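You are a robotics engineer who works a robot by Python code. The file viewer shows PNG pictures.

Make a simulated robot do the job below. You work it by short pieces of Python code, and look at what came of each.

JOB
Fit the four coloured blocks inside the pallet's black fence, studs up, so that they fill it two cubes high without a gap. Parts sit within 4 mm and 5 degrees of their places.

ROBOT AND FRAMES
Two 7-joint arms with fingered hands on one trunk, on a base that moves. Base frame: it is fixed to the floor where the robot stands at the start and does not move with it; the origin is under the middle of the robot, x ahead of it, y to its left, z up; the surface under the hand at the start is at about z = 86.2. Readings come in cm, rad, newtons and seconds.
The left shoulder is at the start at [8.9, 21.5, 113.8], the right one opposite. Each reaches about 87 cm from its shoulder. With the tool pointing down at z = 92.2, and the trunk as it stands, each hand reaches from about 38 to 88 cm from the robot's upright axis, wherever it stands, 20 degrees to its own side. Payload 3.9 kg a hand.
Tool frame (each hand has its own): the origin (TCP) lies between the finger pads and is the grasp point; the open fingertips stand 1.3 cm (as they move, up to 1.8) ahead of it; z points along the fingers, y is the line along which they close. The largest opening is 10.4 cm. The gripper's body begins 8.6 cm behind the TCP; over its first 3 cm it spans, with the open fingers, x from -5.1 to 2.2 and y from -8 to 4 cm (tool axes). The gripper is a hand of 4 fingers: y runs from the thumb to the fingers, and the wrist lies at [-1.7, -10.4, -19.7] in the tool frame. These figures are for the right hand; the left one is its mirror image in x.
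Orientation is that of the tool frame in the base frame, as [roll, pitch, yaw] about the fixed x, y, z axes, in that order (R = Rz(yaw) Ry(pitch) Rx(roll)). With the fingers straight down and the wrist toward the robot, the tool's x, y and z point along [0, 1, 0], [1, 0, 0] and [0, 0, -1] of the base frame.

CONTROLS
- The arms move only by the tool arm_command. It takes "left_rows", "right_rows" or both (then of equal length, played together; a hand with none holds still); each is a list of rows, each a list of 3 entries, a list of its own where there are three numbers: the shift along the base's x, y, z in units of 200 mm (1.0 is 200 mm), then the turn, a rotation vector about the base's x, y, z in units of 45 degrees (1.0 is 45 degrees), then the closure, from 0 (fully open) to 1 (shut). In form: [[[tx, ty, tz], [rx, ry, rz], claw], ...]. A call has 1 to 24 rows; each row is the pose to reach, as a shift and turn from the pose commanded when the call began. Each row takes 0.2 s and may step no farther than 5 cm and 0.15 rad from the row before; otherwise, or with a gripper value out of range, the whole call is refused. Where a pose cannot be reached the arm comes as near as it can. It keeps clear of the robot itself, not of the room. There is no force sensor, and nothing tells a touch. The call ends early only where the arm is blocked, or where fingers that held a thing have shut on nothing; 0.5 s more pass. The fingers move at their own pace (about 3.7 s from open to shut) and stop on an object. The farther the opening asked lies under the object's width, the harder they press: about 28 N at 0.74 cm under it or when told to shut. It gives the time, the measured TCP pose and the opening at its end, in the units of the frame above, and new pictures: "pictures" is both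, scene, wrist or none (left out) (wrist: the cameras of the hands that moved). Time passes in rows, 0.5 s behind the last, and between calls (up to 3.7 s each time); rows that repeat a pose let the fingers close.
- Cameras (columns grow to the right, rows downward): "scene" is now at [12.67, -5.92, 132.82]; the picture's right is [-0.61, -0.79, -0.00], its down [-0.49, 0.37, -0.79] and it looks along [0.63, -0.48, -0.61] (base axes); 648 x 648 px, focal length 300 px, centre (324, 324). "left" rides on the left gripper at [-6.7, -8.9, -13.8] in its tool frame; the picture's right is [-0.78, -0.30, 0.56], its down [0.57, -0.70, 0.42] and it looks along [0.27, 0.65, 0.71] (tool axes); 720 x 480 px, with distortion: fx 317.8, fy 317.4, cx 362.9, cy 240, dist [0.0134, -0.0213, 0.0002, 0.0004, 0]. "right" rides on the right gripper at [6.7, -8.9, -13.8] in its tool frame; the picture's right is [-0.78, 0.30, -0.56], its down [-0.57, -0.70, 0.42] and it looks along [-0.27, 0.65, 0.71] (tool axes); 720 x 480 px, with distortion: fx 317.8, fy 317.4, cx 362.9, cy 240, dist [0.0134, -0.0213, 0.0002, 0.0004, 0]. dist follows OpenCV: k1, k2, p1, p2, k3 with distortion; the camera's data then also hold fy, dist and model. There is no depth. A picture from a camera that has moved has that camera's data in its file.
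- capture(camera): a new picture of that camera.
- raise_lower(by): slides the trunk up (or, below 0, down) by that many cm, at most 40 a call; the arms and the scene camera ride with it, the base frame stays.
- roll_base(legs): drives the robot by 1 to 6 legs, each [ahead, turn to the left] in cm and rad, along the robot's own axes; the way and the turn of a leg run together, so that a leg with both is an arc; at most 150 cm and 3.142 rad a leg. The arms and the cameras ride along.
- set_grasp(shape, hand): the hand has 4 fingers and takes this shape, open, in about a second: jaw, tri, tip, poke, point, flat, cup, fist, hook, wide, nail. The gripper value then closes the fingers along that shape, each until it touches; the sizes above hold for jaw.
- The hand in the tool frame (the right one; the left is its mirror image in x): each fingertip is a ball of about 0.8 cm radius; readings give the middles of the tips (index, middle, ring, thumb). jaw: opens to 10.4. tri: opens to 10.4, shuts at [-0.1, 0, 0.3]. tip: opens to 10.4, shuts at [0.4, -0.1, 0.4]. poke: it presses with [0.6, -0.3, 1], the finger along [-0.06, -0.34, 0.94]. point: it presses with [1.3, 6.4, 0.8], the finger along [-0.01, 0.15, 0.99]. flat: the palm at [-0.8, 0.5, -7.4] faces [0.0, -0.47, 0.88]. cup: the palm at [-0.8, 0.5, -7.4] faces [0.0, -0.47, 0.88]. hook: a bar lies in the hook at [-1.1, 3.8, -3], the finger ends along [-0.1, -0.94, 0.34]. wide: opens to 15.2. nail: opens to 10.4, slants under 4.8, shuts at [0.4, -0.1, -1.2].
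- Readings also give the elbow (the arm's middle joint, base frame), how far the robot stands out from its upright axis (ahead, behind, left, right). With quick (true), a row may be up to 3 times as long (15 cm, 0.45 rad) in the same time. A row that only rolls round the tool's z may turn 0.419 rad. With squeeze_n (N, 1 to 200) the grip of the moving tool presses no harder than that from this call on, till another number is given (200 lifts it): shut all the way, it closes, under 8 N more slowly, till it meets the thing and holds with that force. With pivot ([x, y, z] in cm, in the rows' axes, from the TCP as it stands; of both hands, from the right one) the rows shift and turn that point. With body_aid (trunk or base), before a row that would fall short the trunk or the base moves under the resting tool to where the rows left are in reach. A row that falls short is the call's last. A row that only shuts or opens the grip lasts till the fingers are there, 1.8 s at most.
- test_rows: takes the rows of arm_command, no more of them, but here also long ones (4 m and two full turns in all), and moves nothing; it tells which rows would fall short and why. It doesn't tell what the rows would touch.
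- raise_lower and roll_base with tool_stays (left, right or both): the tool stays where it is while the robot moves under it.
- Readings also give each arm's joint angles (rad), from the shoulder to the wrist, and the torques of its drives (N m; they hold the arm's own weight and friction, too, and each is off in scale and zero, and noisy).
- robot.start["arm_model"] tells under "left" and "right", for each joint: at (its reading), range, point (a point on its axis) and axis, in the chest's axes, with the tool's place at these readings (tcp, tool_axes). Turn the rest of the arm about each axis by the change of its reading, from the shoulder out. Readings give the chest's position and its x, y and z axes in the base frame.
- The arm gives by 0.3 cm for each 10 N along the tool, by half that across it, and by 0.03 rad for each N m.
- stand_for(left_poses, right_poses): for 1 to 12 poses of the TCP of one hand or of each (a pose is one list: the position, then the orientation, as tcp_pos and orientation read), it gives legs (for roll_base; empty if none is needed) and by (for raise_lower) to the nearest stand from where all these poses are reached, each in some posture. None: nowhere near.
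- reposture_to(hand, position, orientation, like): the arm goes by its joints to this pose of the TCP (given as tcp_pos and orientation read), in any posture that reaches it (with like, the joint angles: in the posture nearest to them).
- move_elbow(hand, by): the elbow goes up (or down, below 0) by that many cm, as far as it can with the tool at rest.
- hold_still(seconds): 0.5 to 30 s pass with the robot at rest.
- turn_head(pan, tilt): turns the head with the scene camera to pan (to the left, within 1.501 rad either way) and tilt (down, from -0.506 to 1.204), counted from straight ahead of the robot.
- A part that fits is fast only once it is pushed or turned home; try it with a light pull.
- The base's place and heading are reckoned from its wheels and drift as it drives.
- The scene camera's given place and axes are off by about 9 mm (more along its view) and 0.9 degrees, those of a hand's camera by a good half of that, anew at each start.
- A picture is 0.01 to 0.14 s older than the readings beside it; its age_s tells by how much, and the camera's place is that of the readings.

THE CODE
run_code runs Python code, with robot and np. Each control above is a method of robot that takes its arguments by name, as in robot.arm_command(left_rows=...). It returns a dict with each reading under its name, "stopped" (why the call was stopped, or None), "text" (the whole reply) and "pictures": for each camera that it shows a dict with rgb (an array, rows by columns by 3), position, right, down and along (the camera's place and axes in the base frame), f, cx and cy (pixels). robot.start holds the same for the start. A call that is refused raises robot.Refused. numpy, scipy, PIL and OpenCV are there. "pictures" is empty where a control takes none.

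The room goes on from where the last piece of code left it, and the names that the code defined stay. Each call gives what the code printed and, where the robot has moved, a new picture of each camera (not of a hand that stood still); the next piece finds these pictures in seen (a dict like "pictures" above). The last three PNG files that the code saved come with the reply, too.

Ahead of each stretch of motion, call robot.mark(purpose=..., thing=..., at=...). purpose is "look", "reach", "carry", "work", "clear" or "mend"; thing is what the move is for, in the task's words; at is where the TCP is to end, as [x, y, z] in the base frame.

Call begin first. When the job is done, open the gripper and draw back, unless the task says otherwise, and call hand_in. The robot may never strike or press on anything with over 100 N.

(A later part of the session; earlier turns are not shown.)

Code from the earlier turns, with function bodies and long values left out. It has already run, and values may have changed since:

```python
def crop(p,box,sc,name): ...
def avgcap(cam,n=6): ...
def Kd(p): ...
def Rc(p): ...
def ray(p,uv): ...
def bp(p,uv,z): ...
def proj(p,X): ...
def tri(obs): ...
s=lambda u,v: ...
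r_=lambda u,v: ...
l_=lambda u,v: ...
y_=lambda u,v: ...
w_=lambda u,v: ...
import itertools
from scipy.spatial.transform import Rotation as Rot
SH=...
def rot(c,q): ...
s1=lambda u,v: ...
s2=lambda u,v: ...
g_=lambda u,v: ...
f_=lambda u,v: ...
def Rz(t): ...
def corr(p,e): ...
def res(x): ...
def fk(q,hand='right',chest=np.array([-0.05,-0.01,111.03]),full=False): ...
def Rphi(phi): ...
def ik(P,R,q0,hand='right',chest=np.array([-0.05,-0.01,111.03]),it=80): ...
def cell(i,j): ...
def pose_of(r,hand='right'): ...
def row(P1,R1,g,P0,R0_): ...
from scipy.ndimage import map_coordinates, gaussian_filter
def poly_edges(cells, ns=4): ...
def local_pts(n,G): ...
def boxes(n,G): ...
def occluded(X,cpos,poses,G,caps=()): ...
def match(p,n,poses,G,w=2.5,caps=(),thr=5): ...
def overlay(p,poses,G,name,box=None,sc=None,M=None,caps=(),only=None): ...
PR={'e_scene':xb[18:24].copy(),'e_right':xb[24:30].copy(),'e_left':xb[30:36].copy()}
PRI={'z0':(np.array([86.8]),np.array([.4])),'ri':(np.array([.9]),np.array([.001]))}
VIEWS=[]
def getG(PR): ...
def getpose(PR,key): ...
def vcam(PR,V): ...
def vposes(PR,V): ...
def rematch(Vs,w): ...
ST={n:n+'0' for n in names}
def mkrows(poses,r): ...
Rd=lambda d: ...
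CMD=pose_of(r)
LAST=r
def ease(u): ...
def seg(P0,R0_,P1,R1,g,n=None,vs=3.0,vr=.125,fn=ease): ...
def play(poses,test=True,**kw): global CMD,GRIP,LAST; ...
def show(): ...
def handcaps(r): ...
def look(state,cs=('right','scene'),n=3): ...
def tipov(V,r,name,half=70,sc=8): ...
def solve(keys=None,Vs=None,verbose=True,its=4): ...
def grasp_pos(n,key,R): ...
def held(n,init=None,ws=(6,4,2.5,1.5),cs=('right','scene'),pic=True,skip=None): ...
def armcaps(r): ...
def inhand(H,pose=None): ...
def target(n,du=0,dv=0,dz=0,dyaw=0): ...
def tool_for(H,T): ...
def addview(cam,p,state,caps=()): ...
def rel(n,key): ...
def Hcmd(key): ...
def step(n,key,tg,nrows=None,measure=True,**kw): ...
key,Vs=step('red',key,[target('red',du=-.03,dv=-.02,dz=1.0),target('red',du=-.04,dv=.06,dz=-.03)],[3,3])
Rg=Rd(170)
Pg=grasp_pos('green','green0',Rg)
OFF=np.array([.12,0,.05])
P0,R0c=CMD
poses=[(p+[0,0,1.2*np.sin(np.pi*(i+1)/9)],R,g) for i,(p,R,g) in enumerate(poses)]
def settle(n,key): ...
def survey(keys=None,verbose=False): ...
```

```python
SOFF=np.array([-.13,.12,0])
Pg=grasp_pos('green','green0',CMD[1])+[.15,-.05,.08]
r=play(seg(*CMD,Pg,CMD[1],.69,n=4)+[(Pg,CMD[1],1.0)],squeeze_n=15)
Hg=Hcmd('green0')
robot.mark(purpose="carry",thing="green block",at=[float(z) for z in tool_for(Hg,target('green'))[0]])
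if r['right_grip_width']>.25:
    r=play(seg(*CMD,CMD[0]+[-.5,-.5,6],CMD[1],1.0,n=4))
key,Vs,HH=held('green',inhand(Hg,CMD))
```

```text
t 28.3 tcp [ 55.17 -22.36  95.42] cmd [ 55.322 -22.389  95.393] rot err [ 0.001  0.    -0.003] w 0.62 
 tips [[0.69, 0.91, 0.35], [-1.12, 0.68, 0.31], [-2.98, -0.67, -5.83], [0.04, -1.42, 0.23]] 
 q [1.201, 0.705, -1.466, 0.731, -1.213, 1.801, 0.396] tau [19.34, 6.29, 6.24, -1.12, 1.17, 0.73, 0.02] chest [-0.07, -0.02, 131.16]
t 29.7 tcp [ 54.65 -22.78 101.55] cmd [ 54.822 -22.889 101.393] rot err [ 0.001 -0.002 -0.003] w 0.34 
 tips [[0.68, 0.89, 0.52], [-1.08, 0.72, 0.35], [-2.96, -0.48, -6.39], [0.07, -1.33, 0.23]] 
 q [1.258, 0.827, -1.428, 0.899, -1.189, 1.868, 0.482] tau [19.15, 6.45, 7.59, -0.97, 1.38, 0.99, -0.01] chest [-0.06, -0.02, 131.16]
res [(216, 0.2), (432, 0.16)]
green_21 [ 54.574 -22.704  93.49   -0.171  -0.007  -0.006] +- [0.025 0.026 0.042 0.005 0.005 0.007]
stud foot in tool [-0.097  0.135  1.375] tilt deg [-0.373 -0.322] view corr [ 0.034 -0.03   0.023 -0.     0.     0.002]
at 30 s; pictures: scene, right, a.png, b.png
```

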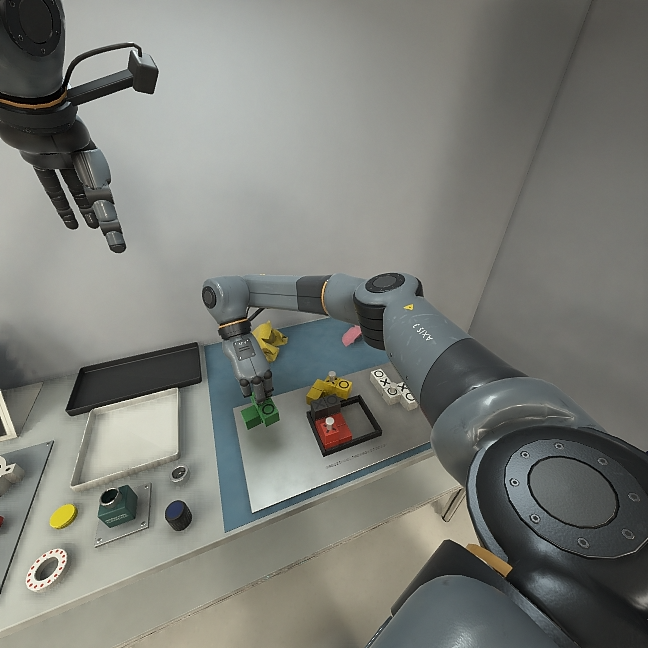

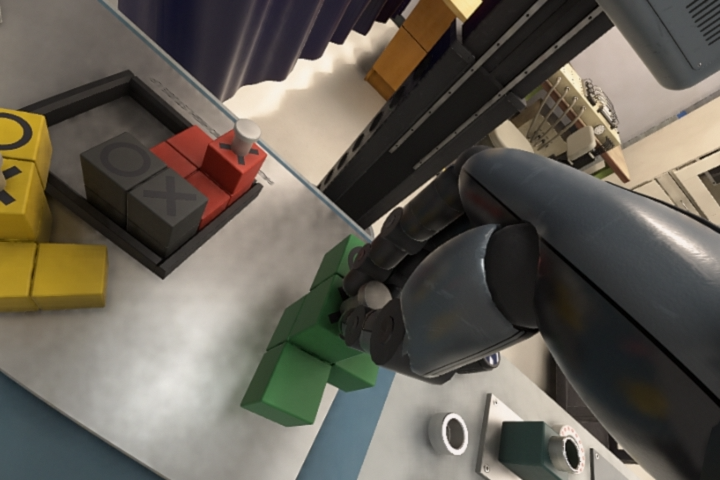

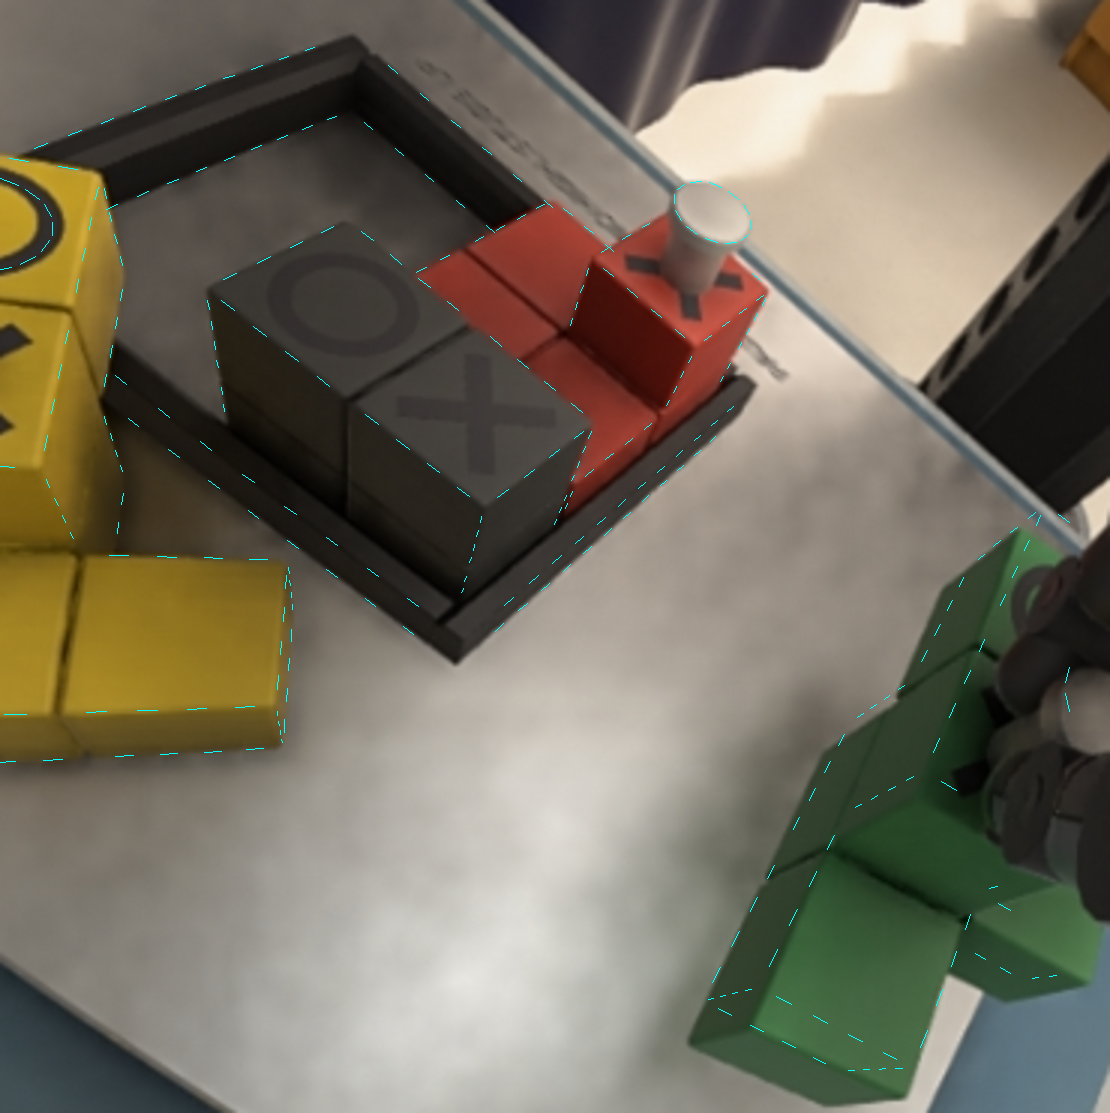

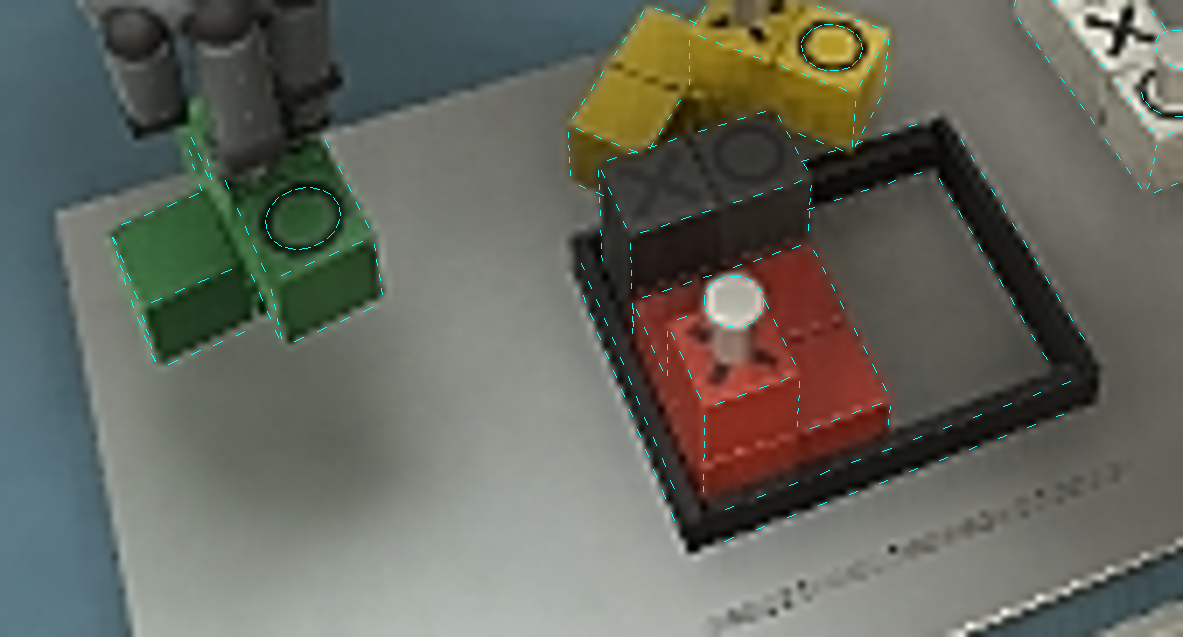

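```python
def setkey(key,t,Rb):
    yaw=np.arctan2(Rb[1,0]-Rb[0,1],Rb[0,0]+Rb[1,1]); tl=Rot.from_matrix(Rb@Rz(-yaw)).as_rotvec()
    PR[key]=np.r_[t,yaw,tl[:2]]; PRI[key]=(PR[key].copy(),np.array([1,1,1,.2,.2,.2]))
def coarse(n,key,Vs,init,rs=.09,ts=.2,seed=0):
    rng=np.random.default_rng(seed); t0,Rb0=init; g=getG(PR); piv=np.array([0,0,(1 if n=='white' else 2)*g['h']+1.2]); X,T,N1,N2,kind=local_pts(n,g)
    def pose(x): Rb=Rot.from_rotvec(x[3:]).as_matrix()@Rb0; return t0+Rb0@piv+x[:3]-Rb@piv,Rb
    mu=np.zeros(6); C=np.diag(np.r_[[ts]*3,[rs]*3]**2)
    for sg in (4,3,2,1.5,1):
        D=[]
        for V in Vs:
            p=vcam(PR,V); s_=sg if V['cam']=='right' else max(.7,sg/3); im=np.asarray(p['rgb'],float)
            gx=gaussian_filter(im,(.7,.7,0),order=(0,1,0)); gy=gaussian_filter(im,(.7,.7,0),order=(1,0,0))
            xx,xy,yy=(gx*gx).sum(2),(gx*gy).sum(2),(gy*gy).sum(2); nm=xx+yy+25
            J=[gaussian_filter(z/nm,s_) for z in (xx,xy,yy)]
            po=vposes(PR,V); po[n]=pose(mu); t,Rb=po[n]; Xw=X@Rb.T+t; ok=~occluded(Xw,np.array(p['position']),po,g,V['caps'])
            D.append((p,J,ok))
        for it in range(2):
            xs=rng.multivariate_normal(mu,C,300); sc=[]
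            for x in xs:
                t,Rb=pose(x); s_=0
                for p,J,ok in D:
                    Xw=X[ok]@Rb.T+t; uv=proj(p,Xw); tt=proj(p,Xw+.05*T[ok]@Rb.T)-uv; tt/=np.linalg.norm(tt,axis=1)[:,None]; nx,ny=-tt[:,1],tt[:,0]
                    j=[map_coordinates(z,[uv[:,1],uv[:,0]],order=1) for z in J]; s_+=(j[0]*nx*nx+2*j[1]*nx*ny+j[2]*ny*ny).sum()
                sc.append(s_)
            el=xs[np.argsort(sc)[-30:]]; mu=el.mean(0); C=np.cov(el.T)*1.3+np.diag(np.r_[[.03]*3,[.005]*3]**2)
    setkey(key,*pose(mu))
def refit(n,key,Vs,init,search=True,ws=(3,2,1.5)):
    if search: coarse(n,key,Vs,init)
    for w in ws:
        for V in Vs: rematch([V],w if V['cam']=='right' else 1.5)
        solve([key]+[V['k'] for V in Vs],Vs,verbose=(w==ws[-1]))
    P,R=pose_of(LAST); t,Rb=getpose(PR,key); top=t+Rb@[0,0,(1 if n=='white' else 2)*PR['h'][0]]
    print('stud foot in tool',R.T@(top-P),'tilt deg',np.degrees(PR[key][4:]),'up in tool',np.degrees(R.T@Rb[:,2])[:2],'matches',[len(V['M'][n][0]) for V in Vs])
    for V,f in zip(Vs,'abc'): overlay(vcam(PR,V),vposes(PR,V),getG(PR),f+'.png',caps=V['caps'],only=(n,'dark'))
    return R.T@(t-P),R.T@Rb
def held(n,init,ws=None,cs=('right','scene')):
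    key=n+'_%d'%len(VIEWS); setkey(key,*init); st=dict(ST); st[n]=key
    Vs=look(st,cs)
    for V in Vs:
        if V['cam']!='right': V['caps']=list(V['caps'])+armcaps(LAST)
        V['skip']=(n,); rematch([V],3 if V['cam']=='right' else 1.5); V['skip']=()
    solve([V['k'] for V in Vs],Vs,verbose=False)
    return key,Vs,refit(n,key,Vs,init)
HH=refit('green',key,Vs,inhand(Hg,CMD))
```

```text
res [(255, 0.18), (428, 0.16)]
green_21 [ 55.284 -22.938  93.176  -0.131  -0.047  -0.061] +- [0.017 0.017 0.032 0.002 0.003 0.003]
stud foot in tool [-0.193 -0.194  1.709] tilt deg [-2.704 -3.482] up in tool [-2.103  3.809] matches [65, 44]
at 30 s; pictures: a.png, b.png
```

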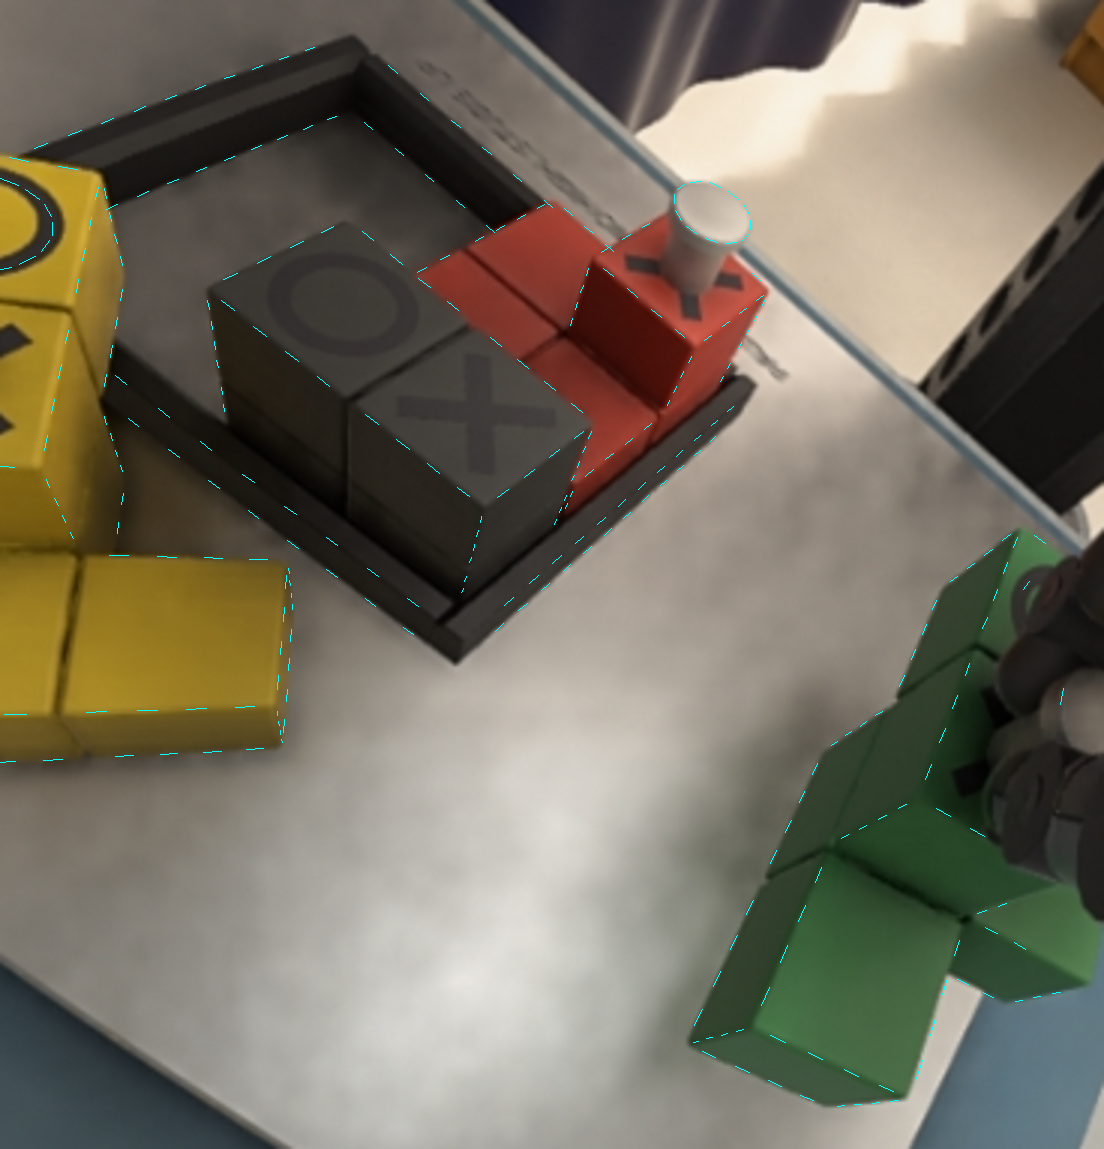

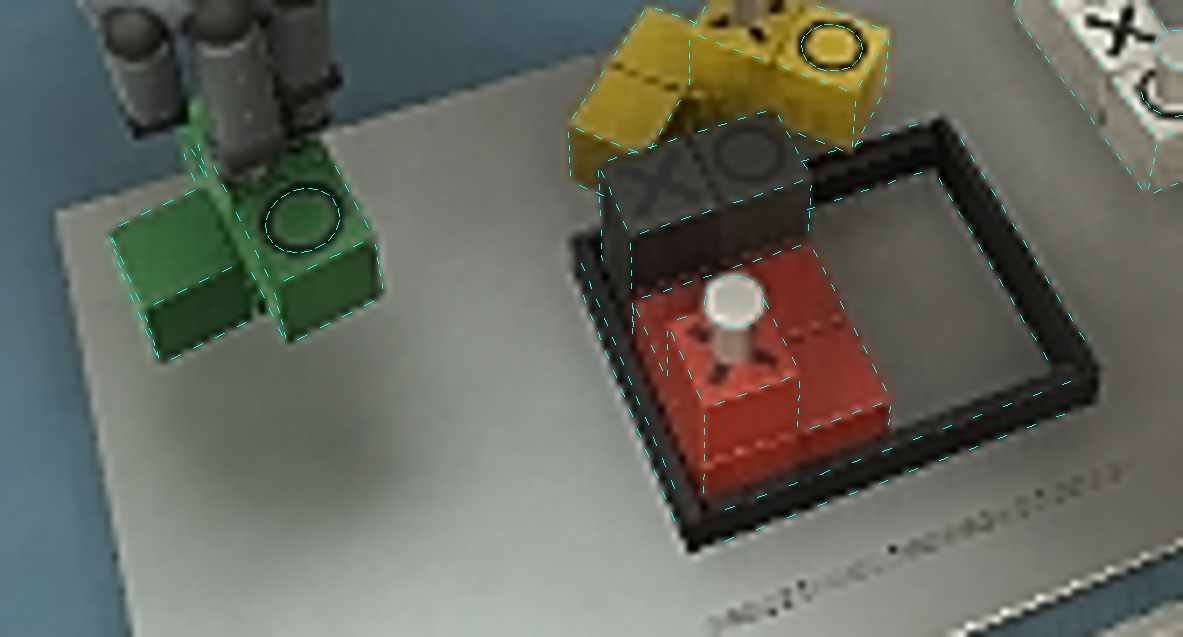

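```python
from scipy.interpolate import PchipInterpolator
def clearance(n,H,poses):
    g=getG(PR); sc=np.array([g['a'],g['a'],g['h']]); gr=np.array(list(itertools.product(np.linspace(-.48,.48,5),repeat=3)))
    X=np.vstack([(np.array(c)+[0,0,.5]+gr)*sc for c in SH[n]]); out=[]
    for P,R,_ in poses:
        t,Rb=inhand(H,(P,R)); Xw=X@Rb.T+t; d=9
        for m,k in ST.items():
            if m==n: continue
            t2,R2=getpose(PR,k); o=(Xw-t2)@R2
            for c,hs in boxes(m,g): d=min(d,np.linalg.norm(np.maximum(np.abs(o-c)-hs,0),axis=1).min())
        out.append(round(float(d),1))
    return out
def arc(P1,R1,n,zs,g=1.0,uxy=.8,ur=.8,u0=0):
    P0,R0c=CMD; v=Rot.from_matrix(R1@R0c.T).as_rotvec(); fz=PchipInterpolator([0]+[u for u,z in zs]+[1],[P0[2]]+[z for u,z in zs]+[P1[2]]); o=[]
    for u in np.arange(1,n+1)/n:
        w=np.clip((u-u0)/(uxy-u0),0,1); P=P0+(P1-P0)*(3*w*w-2*w**3); P[2]=fz(u); o.append((P,Rot.from_rotvec(v*ease(min(1,u/ur))).as_matrix()@R0c,g))
    return o
Hg=Hcmd(key); P1,R1=tool_for(Hg,target('green',du=.1,dv=-1.2,dz=3.0))
poses=arc(P1,R1,22,[(.3,106.2),(.6,106.0)],uxy=.75,ur=.75); cl=clearance('green',Hg,poses); print(cl)
if min(cl)>.8:
    r=play(poses); key,Vs,HH=held('green',inhand(Hg,CMD)); rel('green',key); print('slip',np.degrees(Rot.from_matrix(Hcmd(key)[1]@Hg[1].T).as_rotvec()))
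```

```text
[8.9, 8.5, 7.9, 6.9, 5.8, 4.8, 4.3, 2.8, 1.9, 1.7, 1.9, 2.5, 3.4, 4.0, 3.6, 3.2, 2.6, 1.9, 1.4, 1.4, 1.4, 1.2]
t 34.4 tcp [ 40.36 -39.92  98.19] cmd [ 40.433 -39.952  98.3  ] rot err [ 0.004 -0.    -0.   ] w 0.44 
 tips [[0.72, 1.01, 0.46], [-1.08, 0.72, 0.35], [-2.96, -0.48, -6.39], [0.07, -1.33, 0.23]] 
 q [0.546, 1.89, -1.363, 1.787, -0.271, 0.785, 1.052] tau [7.72, 13.54, 7.96, -1.22, 1.15, 0.49, 0.02] chest [0.01, -0.09, 130.98]
res [(127, 0.16), (352, 0.16)]
green_23 [ 40.2   -39.855  89.865  -1.858  -0.005   0.029] +- [0.018 0.014 0.033 0.002 0.003 0.003]
stud foot in tool [ 0.057 -0.014  1.645] tilt deg [-0.285  1.674] up in tool [-3.487  4.913] matches [72, 88]
green offset (pallet axes) at stud [-0.482 -1.257  2.787] at middle [-0.482 -1.253  2.769] rot deg [-0.752  1.523  0.359]
slip [ 0.806  1.51  -0.286]
at 34 s; pictures: scene, right, a.png, b.png
```

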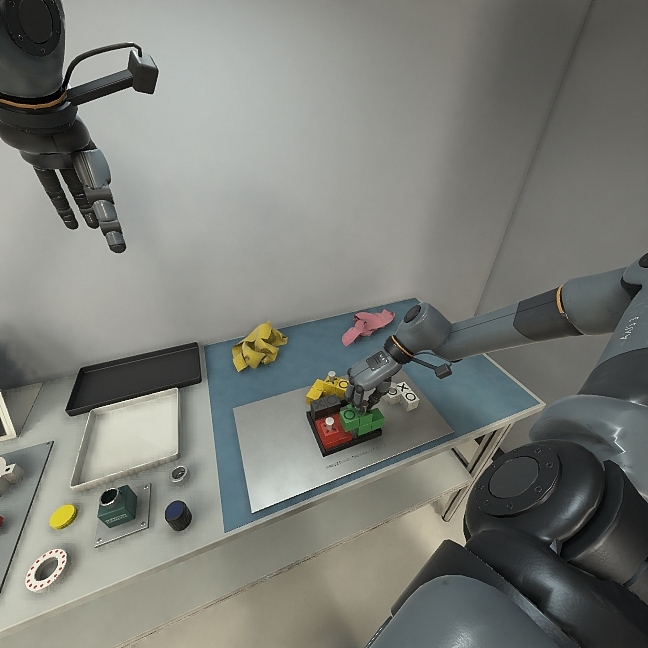

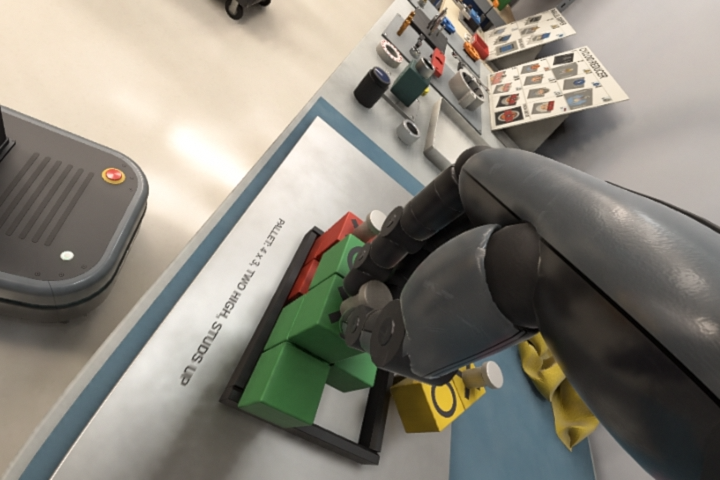

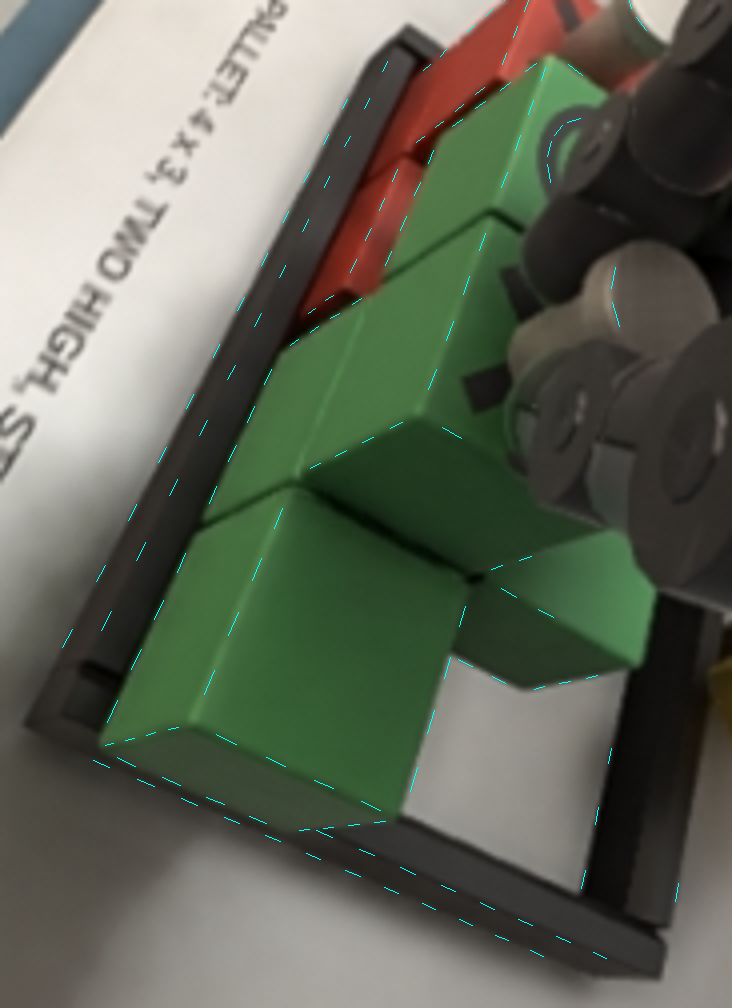

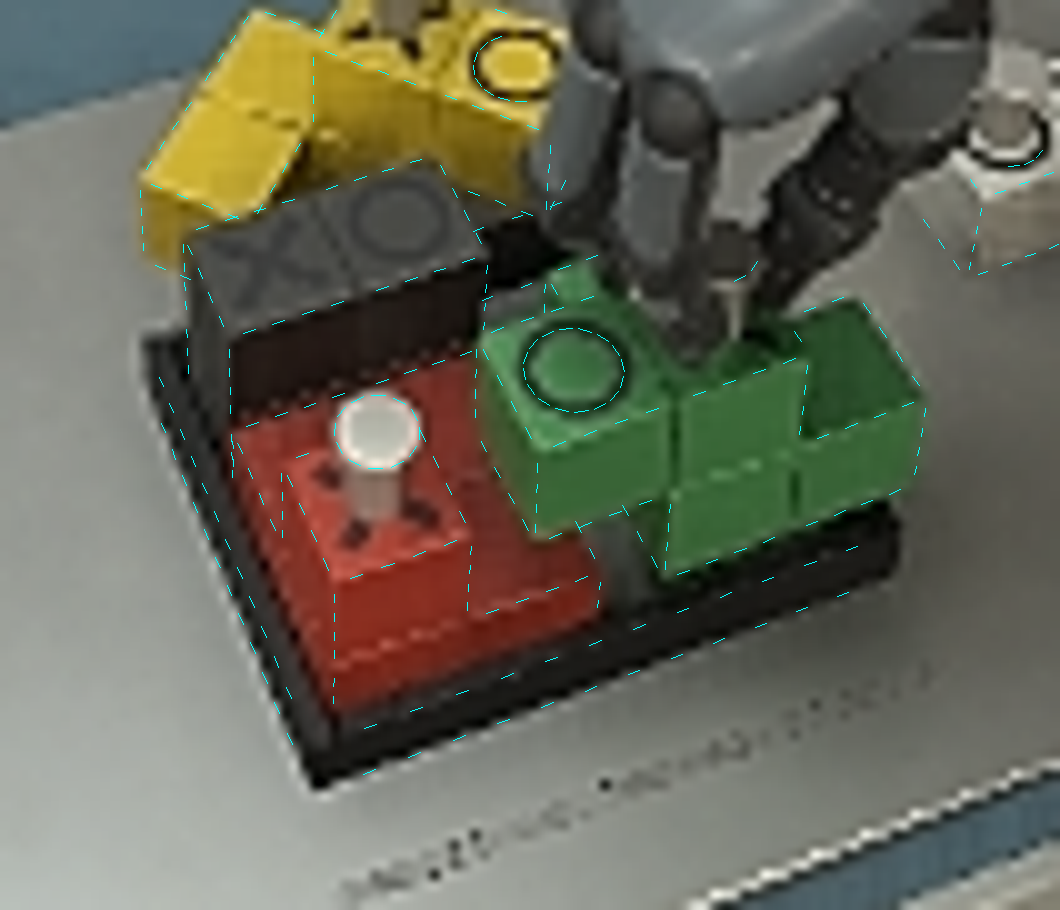

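```python
key,Vs=step('green',key,[target('green',du=.15,dv=-.02,dz=2.15)],[4])
```

```text
t 35.7 tcp [ 40.95 -38.83  97.66] cmd [ 41.148 -38.992  97.666] rot err [ 0.003 -0.     0.001] w 0.41 
 tips [[0.72, 1.01, 0.46], [-1.08, 0.72, 0.35], [-2.96, -0.48, -6.39], [0.08, -1.29, 0.21]] 
 q [0.543, 1.869, -1.36, 1.801, -0.251, 0.737, 1.028] tau [8.63, 12.64, 8.16, -1.37, 0.95, 0.6, 0.08] chest [-0.01, -0.06, 130.98]
res [(125, 0.16), (331, 0.16)]
green_25 [ 41.164 -38.789  89.274  -1.876   0.002   0.001] +- [0.019 0.015 0.034 0.002 0.003 0.003]
stud foot in tool [-0.095 -0.046  1.713] tilt deg [0.12  0.062] up in tool [-3.592  4.797] matches [70, 80]
green offset (pallet axes) at stud [0.133 0.042 2.196] at middle [0.133 0.035 2.195] rot deg [ 0.096  0.095 -0.67 ]
slip [-0.049  0.044  0.68 ]
at 36 s; pictures: scene, right, a.png, b.png
```

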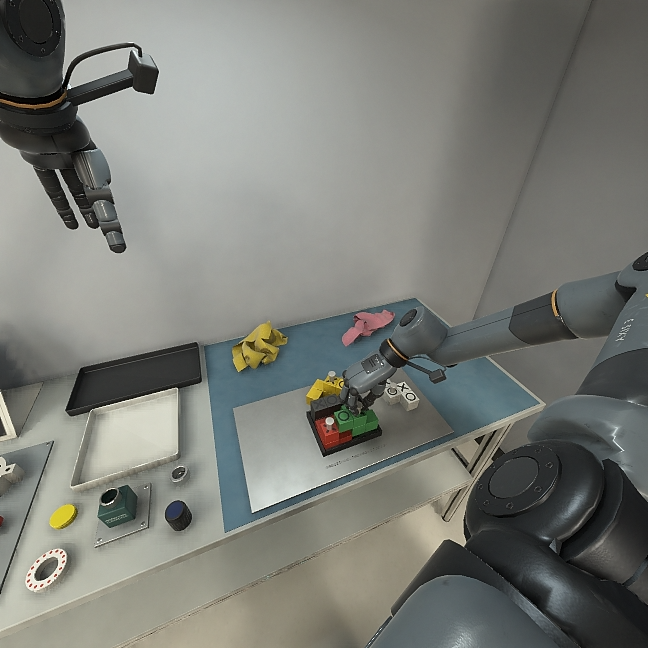

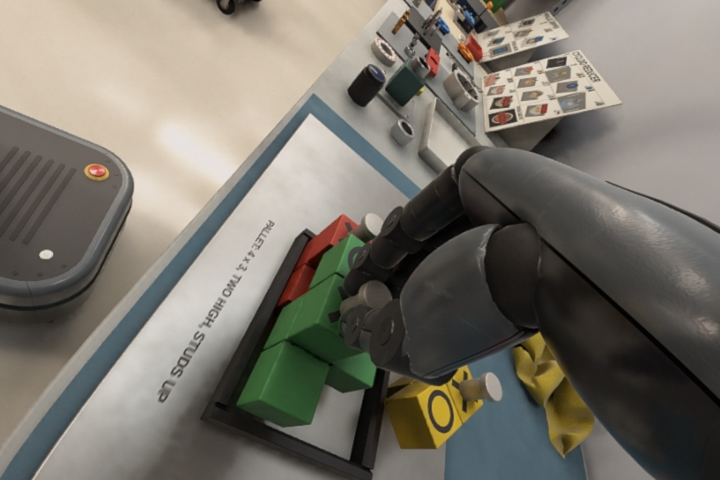

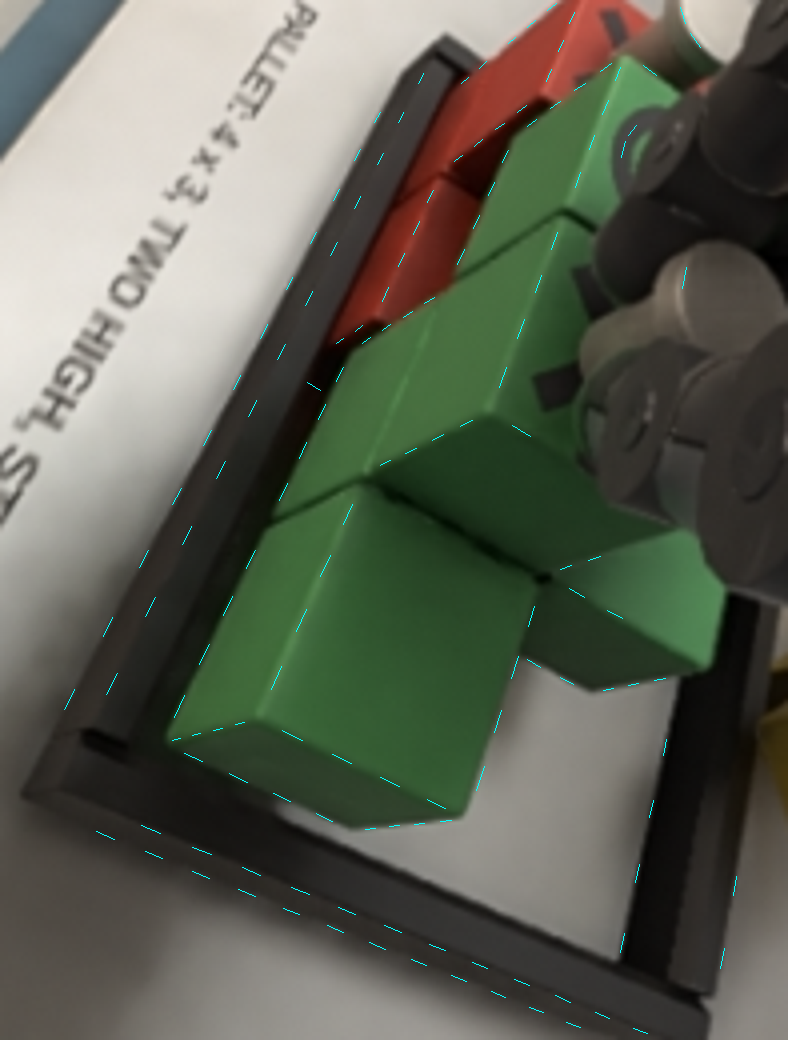

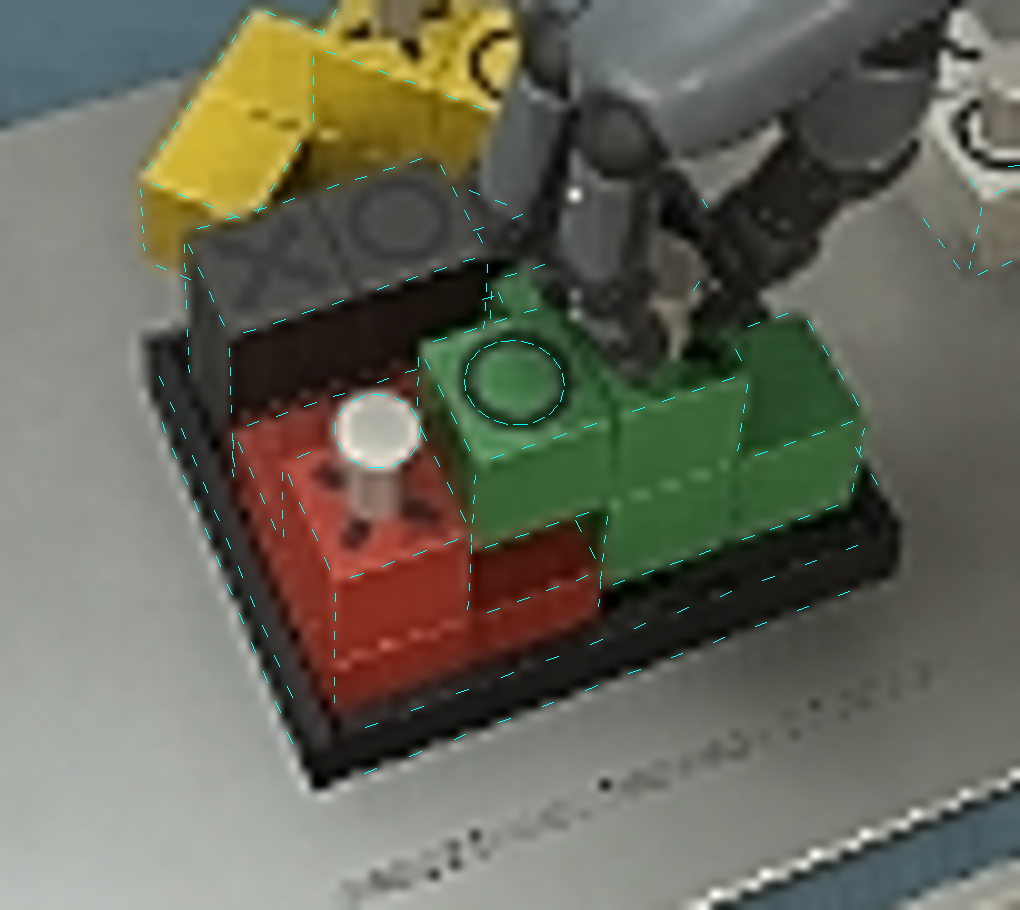

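```python
key,Vs=step('green',key,[target('green',du=.06,dv=.03,dz=1.0,dyaw=-.004),target('green',du=-.07,dv=.04,dz=-.03,dyaw=-.003)],[3,3])
```

```text
t 37.1 tcp [ 40.78 -38.79  95.4 ] cmd [ 40.946 -38.918  95.44 ] rot err [ 0.003  0.001 -0.004] w 0.38 
 tips [[0.72, 1.01, 0.46], [-1.08, 0.72, 0.35], [-2.96, -0.48, -6.39], [0.08, -1.29, 0.21]] 
 q [0.518, 1.824, -1.372, 1.775, -0.239, 0.714, 0.984] tau [8.18, 13.53, 7.56, -1.02, 0.81, 0.57, 0.07] chest [-0.01, -0.06, 130.98]
res [(101, 0.2), (314, 0.15)]
green_27 [ 40.867 -38.818  87.142  -1.866   0.004   0.01 ] +- [0.028 0.019 0.038 0.002 0.004 0.005]
stud foot in tool [-0.065 -0.132  1.575] tilt deg [0.23  0.567] up in tool [-4.16   4.744] matches [52, 65]
green offset (pallet axes) at stud [-0.143 -0.071  0.065] at middle [-0.143 -0.073  0.057] rot deg [ 0.056  0.609 -0.107]
slip [-0.035  0.614 -0.013]
at 37 s; pictures: scene, right, a.png, b.png
```

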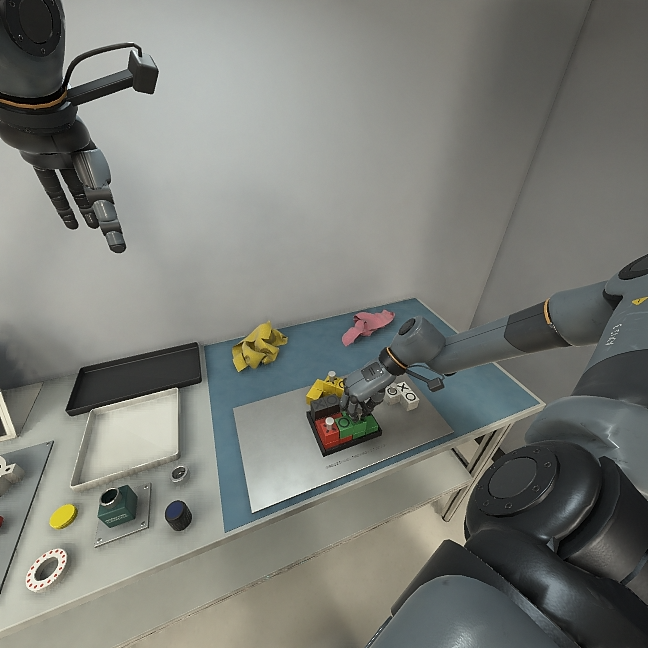

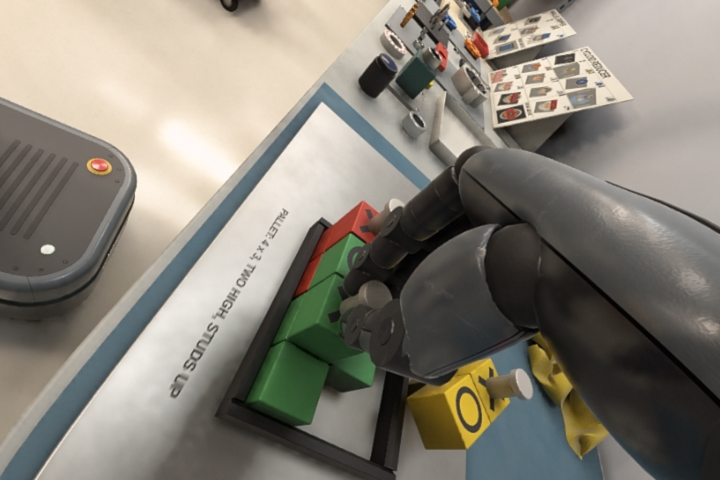

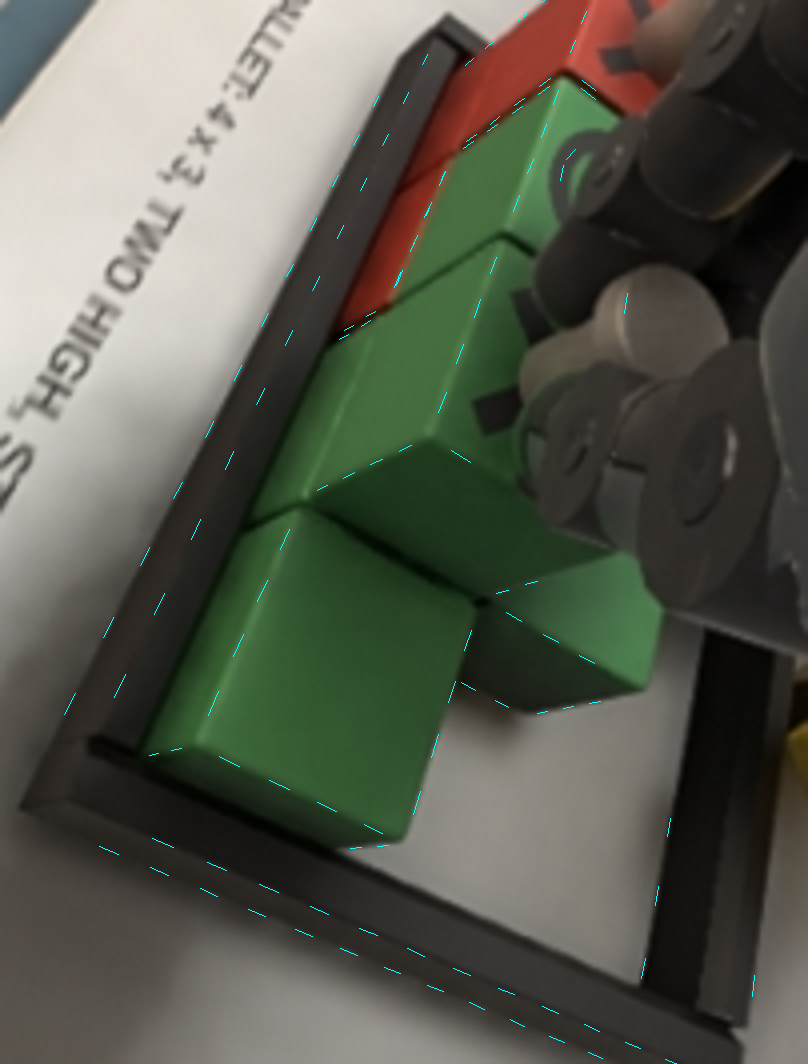

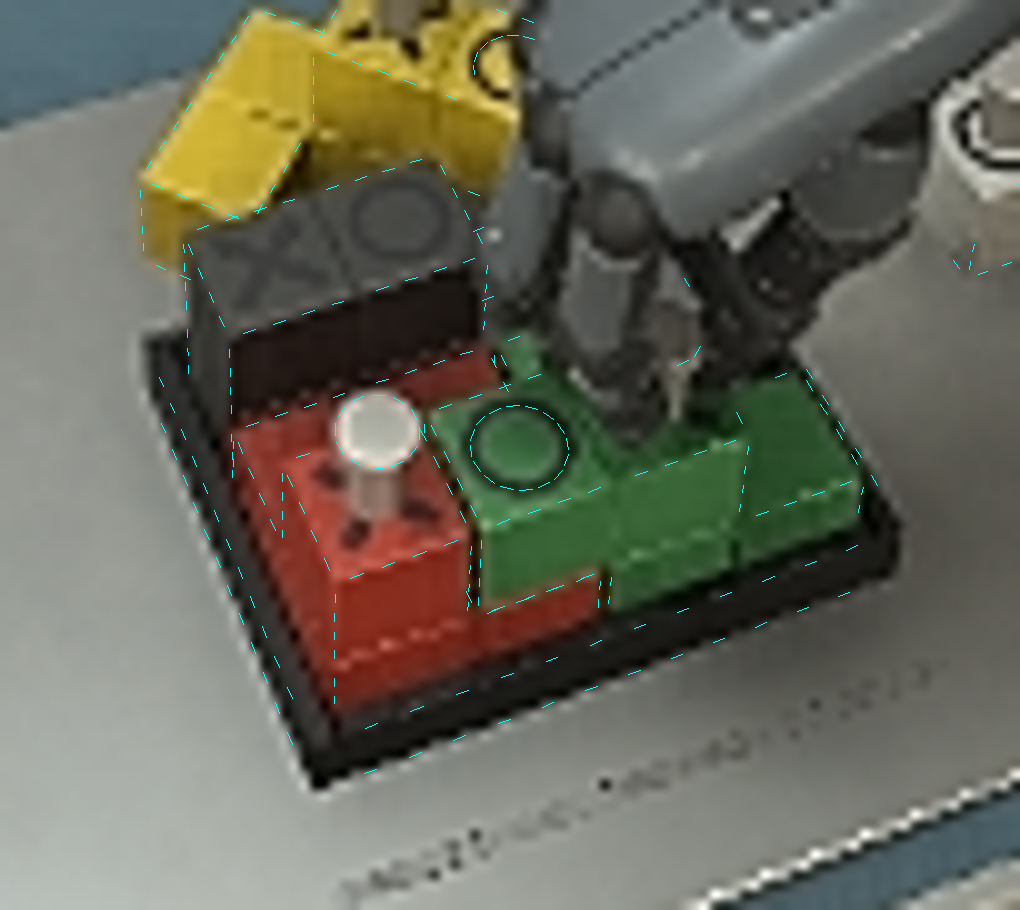

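```python
Rp=getpose(PR,'dark0')[1]
P0,R0c=CMD; P0=P0+Rp@[.02,.1,-.1]
robot.mark(purpose="clear",thing="green block",at=[float(z) for z in P0+[0,0,4]])
r=play([(P0,R0c,1.0),(P0,R0c,.69)]+seg(P0,R0c,P0+[0,0,4],R0c,.69,n=3))
settle('green',key); Vs,off=survey(['green1']); rel('green','green1'); rel('red','red1')
def simcov(n,phi):
    T=target(n,dz=2.2); R=Rd(phi); g=getG(PR); P=T[0]+[0,0,(1 if n=='white' else 2)*g['h']+1.6]
    fake={'right_tcp_pos':P,'right_orientation':Rot.from_matrix(R).as_euler('xyz'),'right_fingertips':[[.75,.9,.4],[-1.1,.9,.4],[-3,-.5,-6.4],[0,-1.2,.2]]}
    caps=handcaps(fake); Pc,Rcur=pose_of(LAST); pw=vcam(PR,Vs[0]); pw=dict(pw); M=R@Rcur.T
    pw['position']=P+M@(pw['position']-Pc)
    for k in('right','down','along'): pw[k]=M@pw[k]
    po=vposes(PR,Vs[0]); po[n]=T; X,Tn,N1,N2,kind=local_pts(n,g); Xw=X@T[1].T+T[0]; H=np.zeros((6,6)); cnt=[]
    for p,cp in((pw,caps),(vcam(PR,Vs[1]),caps+[(P+R@[6.7,-9.5,-15],3.2)])):
        ok=~occluded(Xw,np.array(p['position']),po,g,cp); Y=Xw[ok]; uv=proj(p,Y); tt=proj(p,Y+.05*Tn[ok]@T[1].T)-uv; tt/=np.linalg.norm(tt,axis=1)[:,None]; nn=np.c_[-tt[:,1],tt[:,0]]
        J=np.array([((proj(p,Y+1e-4*(e if i<3 else np.cross(e,Y-T[0])))-uv)*nn).sum(1)/1e-4 for i,e in enumerate(list(np.eye(3))*2)]); H+=J@J.T/.36; cnt.append(int(ok.sum()))
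    return np.sqrt(np.diag(np.linalg.inv(H))),cnt
for ph in (28,45,60,75,90,110): print(ph,*simcov('yellow',ph))
```

```text
t 39.6 tcp [ 40.82 -38.75  99.28] cmd [ 40.994 -38.828  99.34 ] rot err [ 0.002 -0.    -0.004] w 3.28 
 tips [[0.86, 2.47, 0.37], [-1.0, 2.36, 0.37], [-3.01, -0.73, -5.38], [0.06, -2.49, 0.36]] 
 q [0.543, 1.913, -1.337, 1.833, -0.257, 0.752, 1.049] tau [7.15, 11.69, 6.92, -1.73, 0.86, 0.5, 0.01] chest [-0.04, -0.04, 130.98]
res [(125, 0.13), (331, 0.15), (101, 0.16), (314, 0.15), (154, 0.19), (345, 0.17)]
a [3.397] +- [0.006]
z0 [87.072] +- [0.072]
dark0 [ 40.037 -42.027  -0.294] +- [0.034 0.034 0.002]
yellow0 [ 53.522 -41.509   0.455] +- [0.037 0.037 0.002]
white0 [ 42.914 -53.696  -0.265] +- [0.052 0.051 0.002]
red1 [ 42.942 -32.217   2.843] +- [0.025 0.023 0.003]
green1 [ 40.949 -38.784  -1.871] +- [0.031 0.03  0.003]
cmd - true [ 0.155 -0.096  0.022]
green offset (pallet axes) at stud [-0.067 -0.029  0.   ] at middle [-0.067 -0.033  0.   ] rot deg [ 0.     0.    -0.332]
red offset (pallet axes) at stud [-0.063  0.041  0.   ] at middle [-0.069  0.035  0.   ] rot deg [ 0.     0.    -0.243]
28 [0.024 0.021 0.032 0.004 0.003 0.002] [56, 64]
45 [0.022 0.012 0.03  0.003 0.003 0.002] [63, 65]
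60 [0.021 0.014 0.029 0.003 0.003 0.003] [60, 64]
75 [0.016 0.013 0.024 0.003 0.003 0.003] [68, 66]
90 [0.016 0.014 0.022 0.003 0.003 0.003] [65, 63]
110 [0.014 0.014 0.019 0.003 0.003 0.003] [68, 59]
at 40 s; pictures: scene, right, a.png, b.png
```

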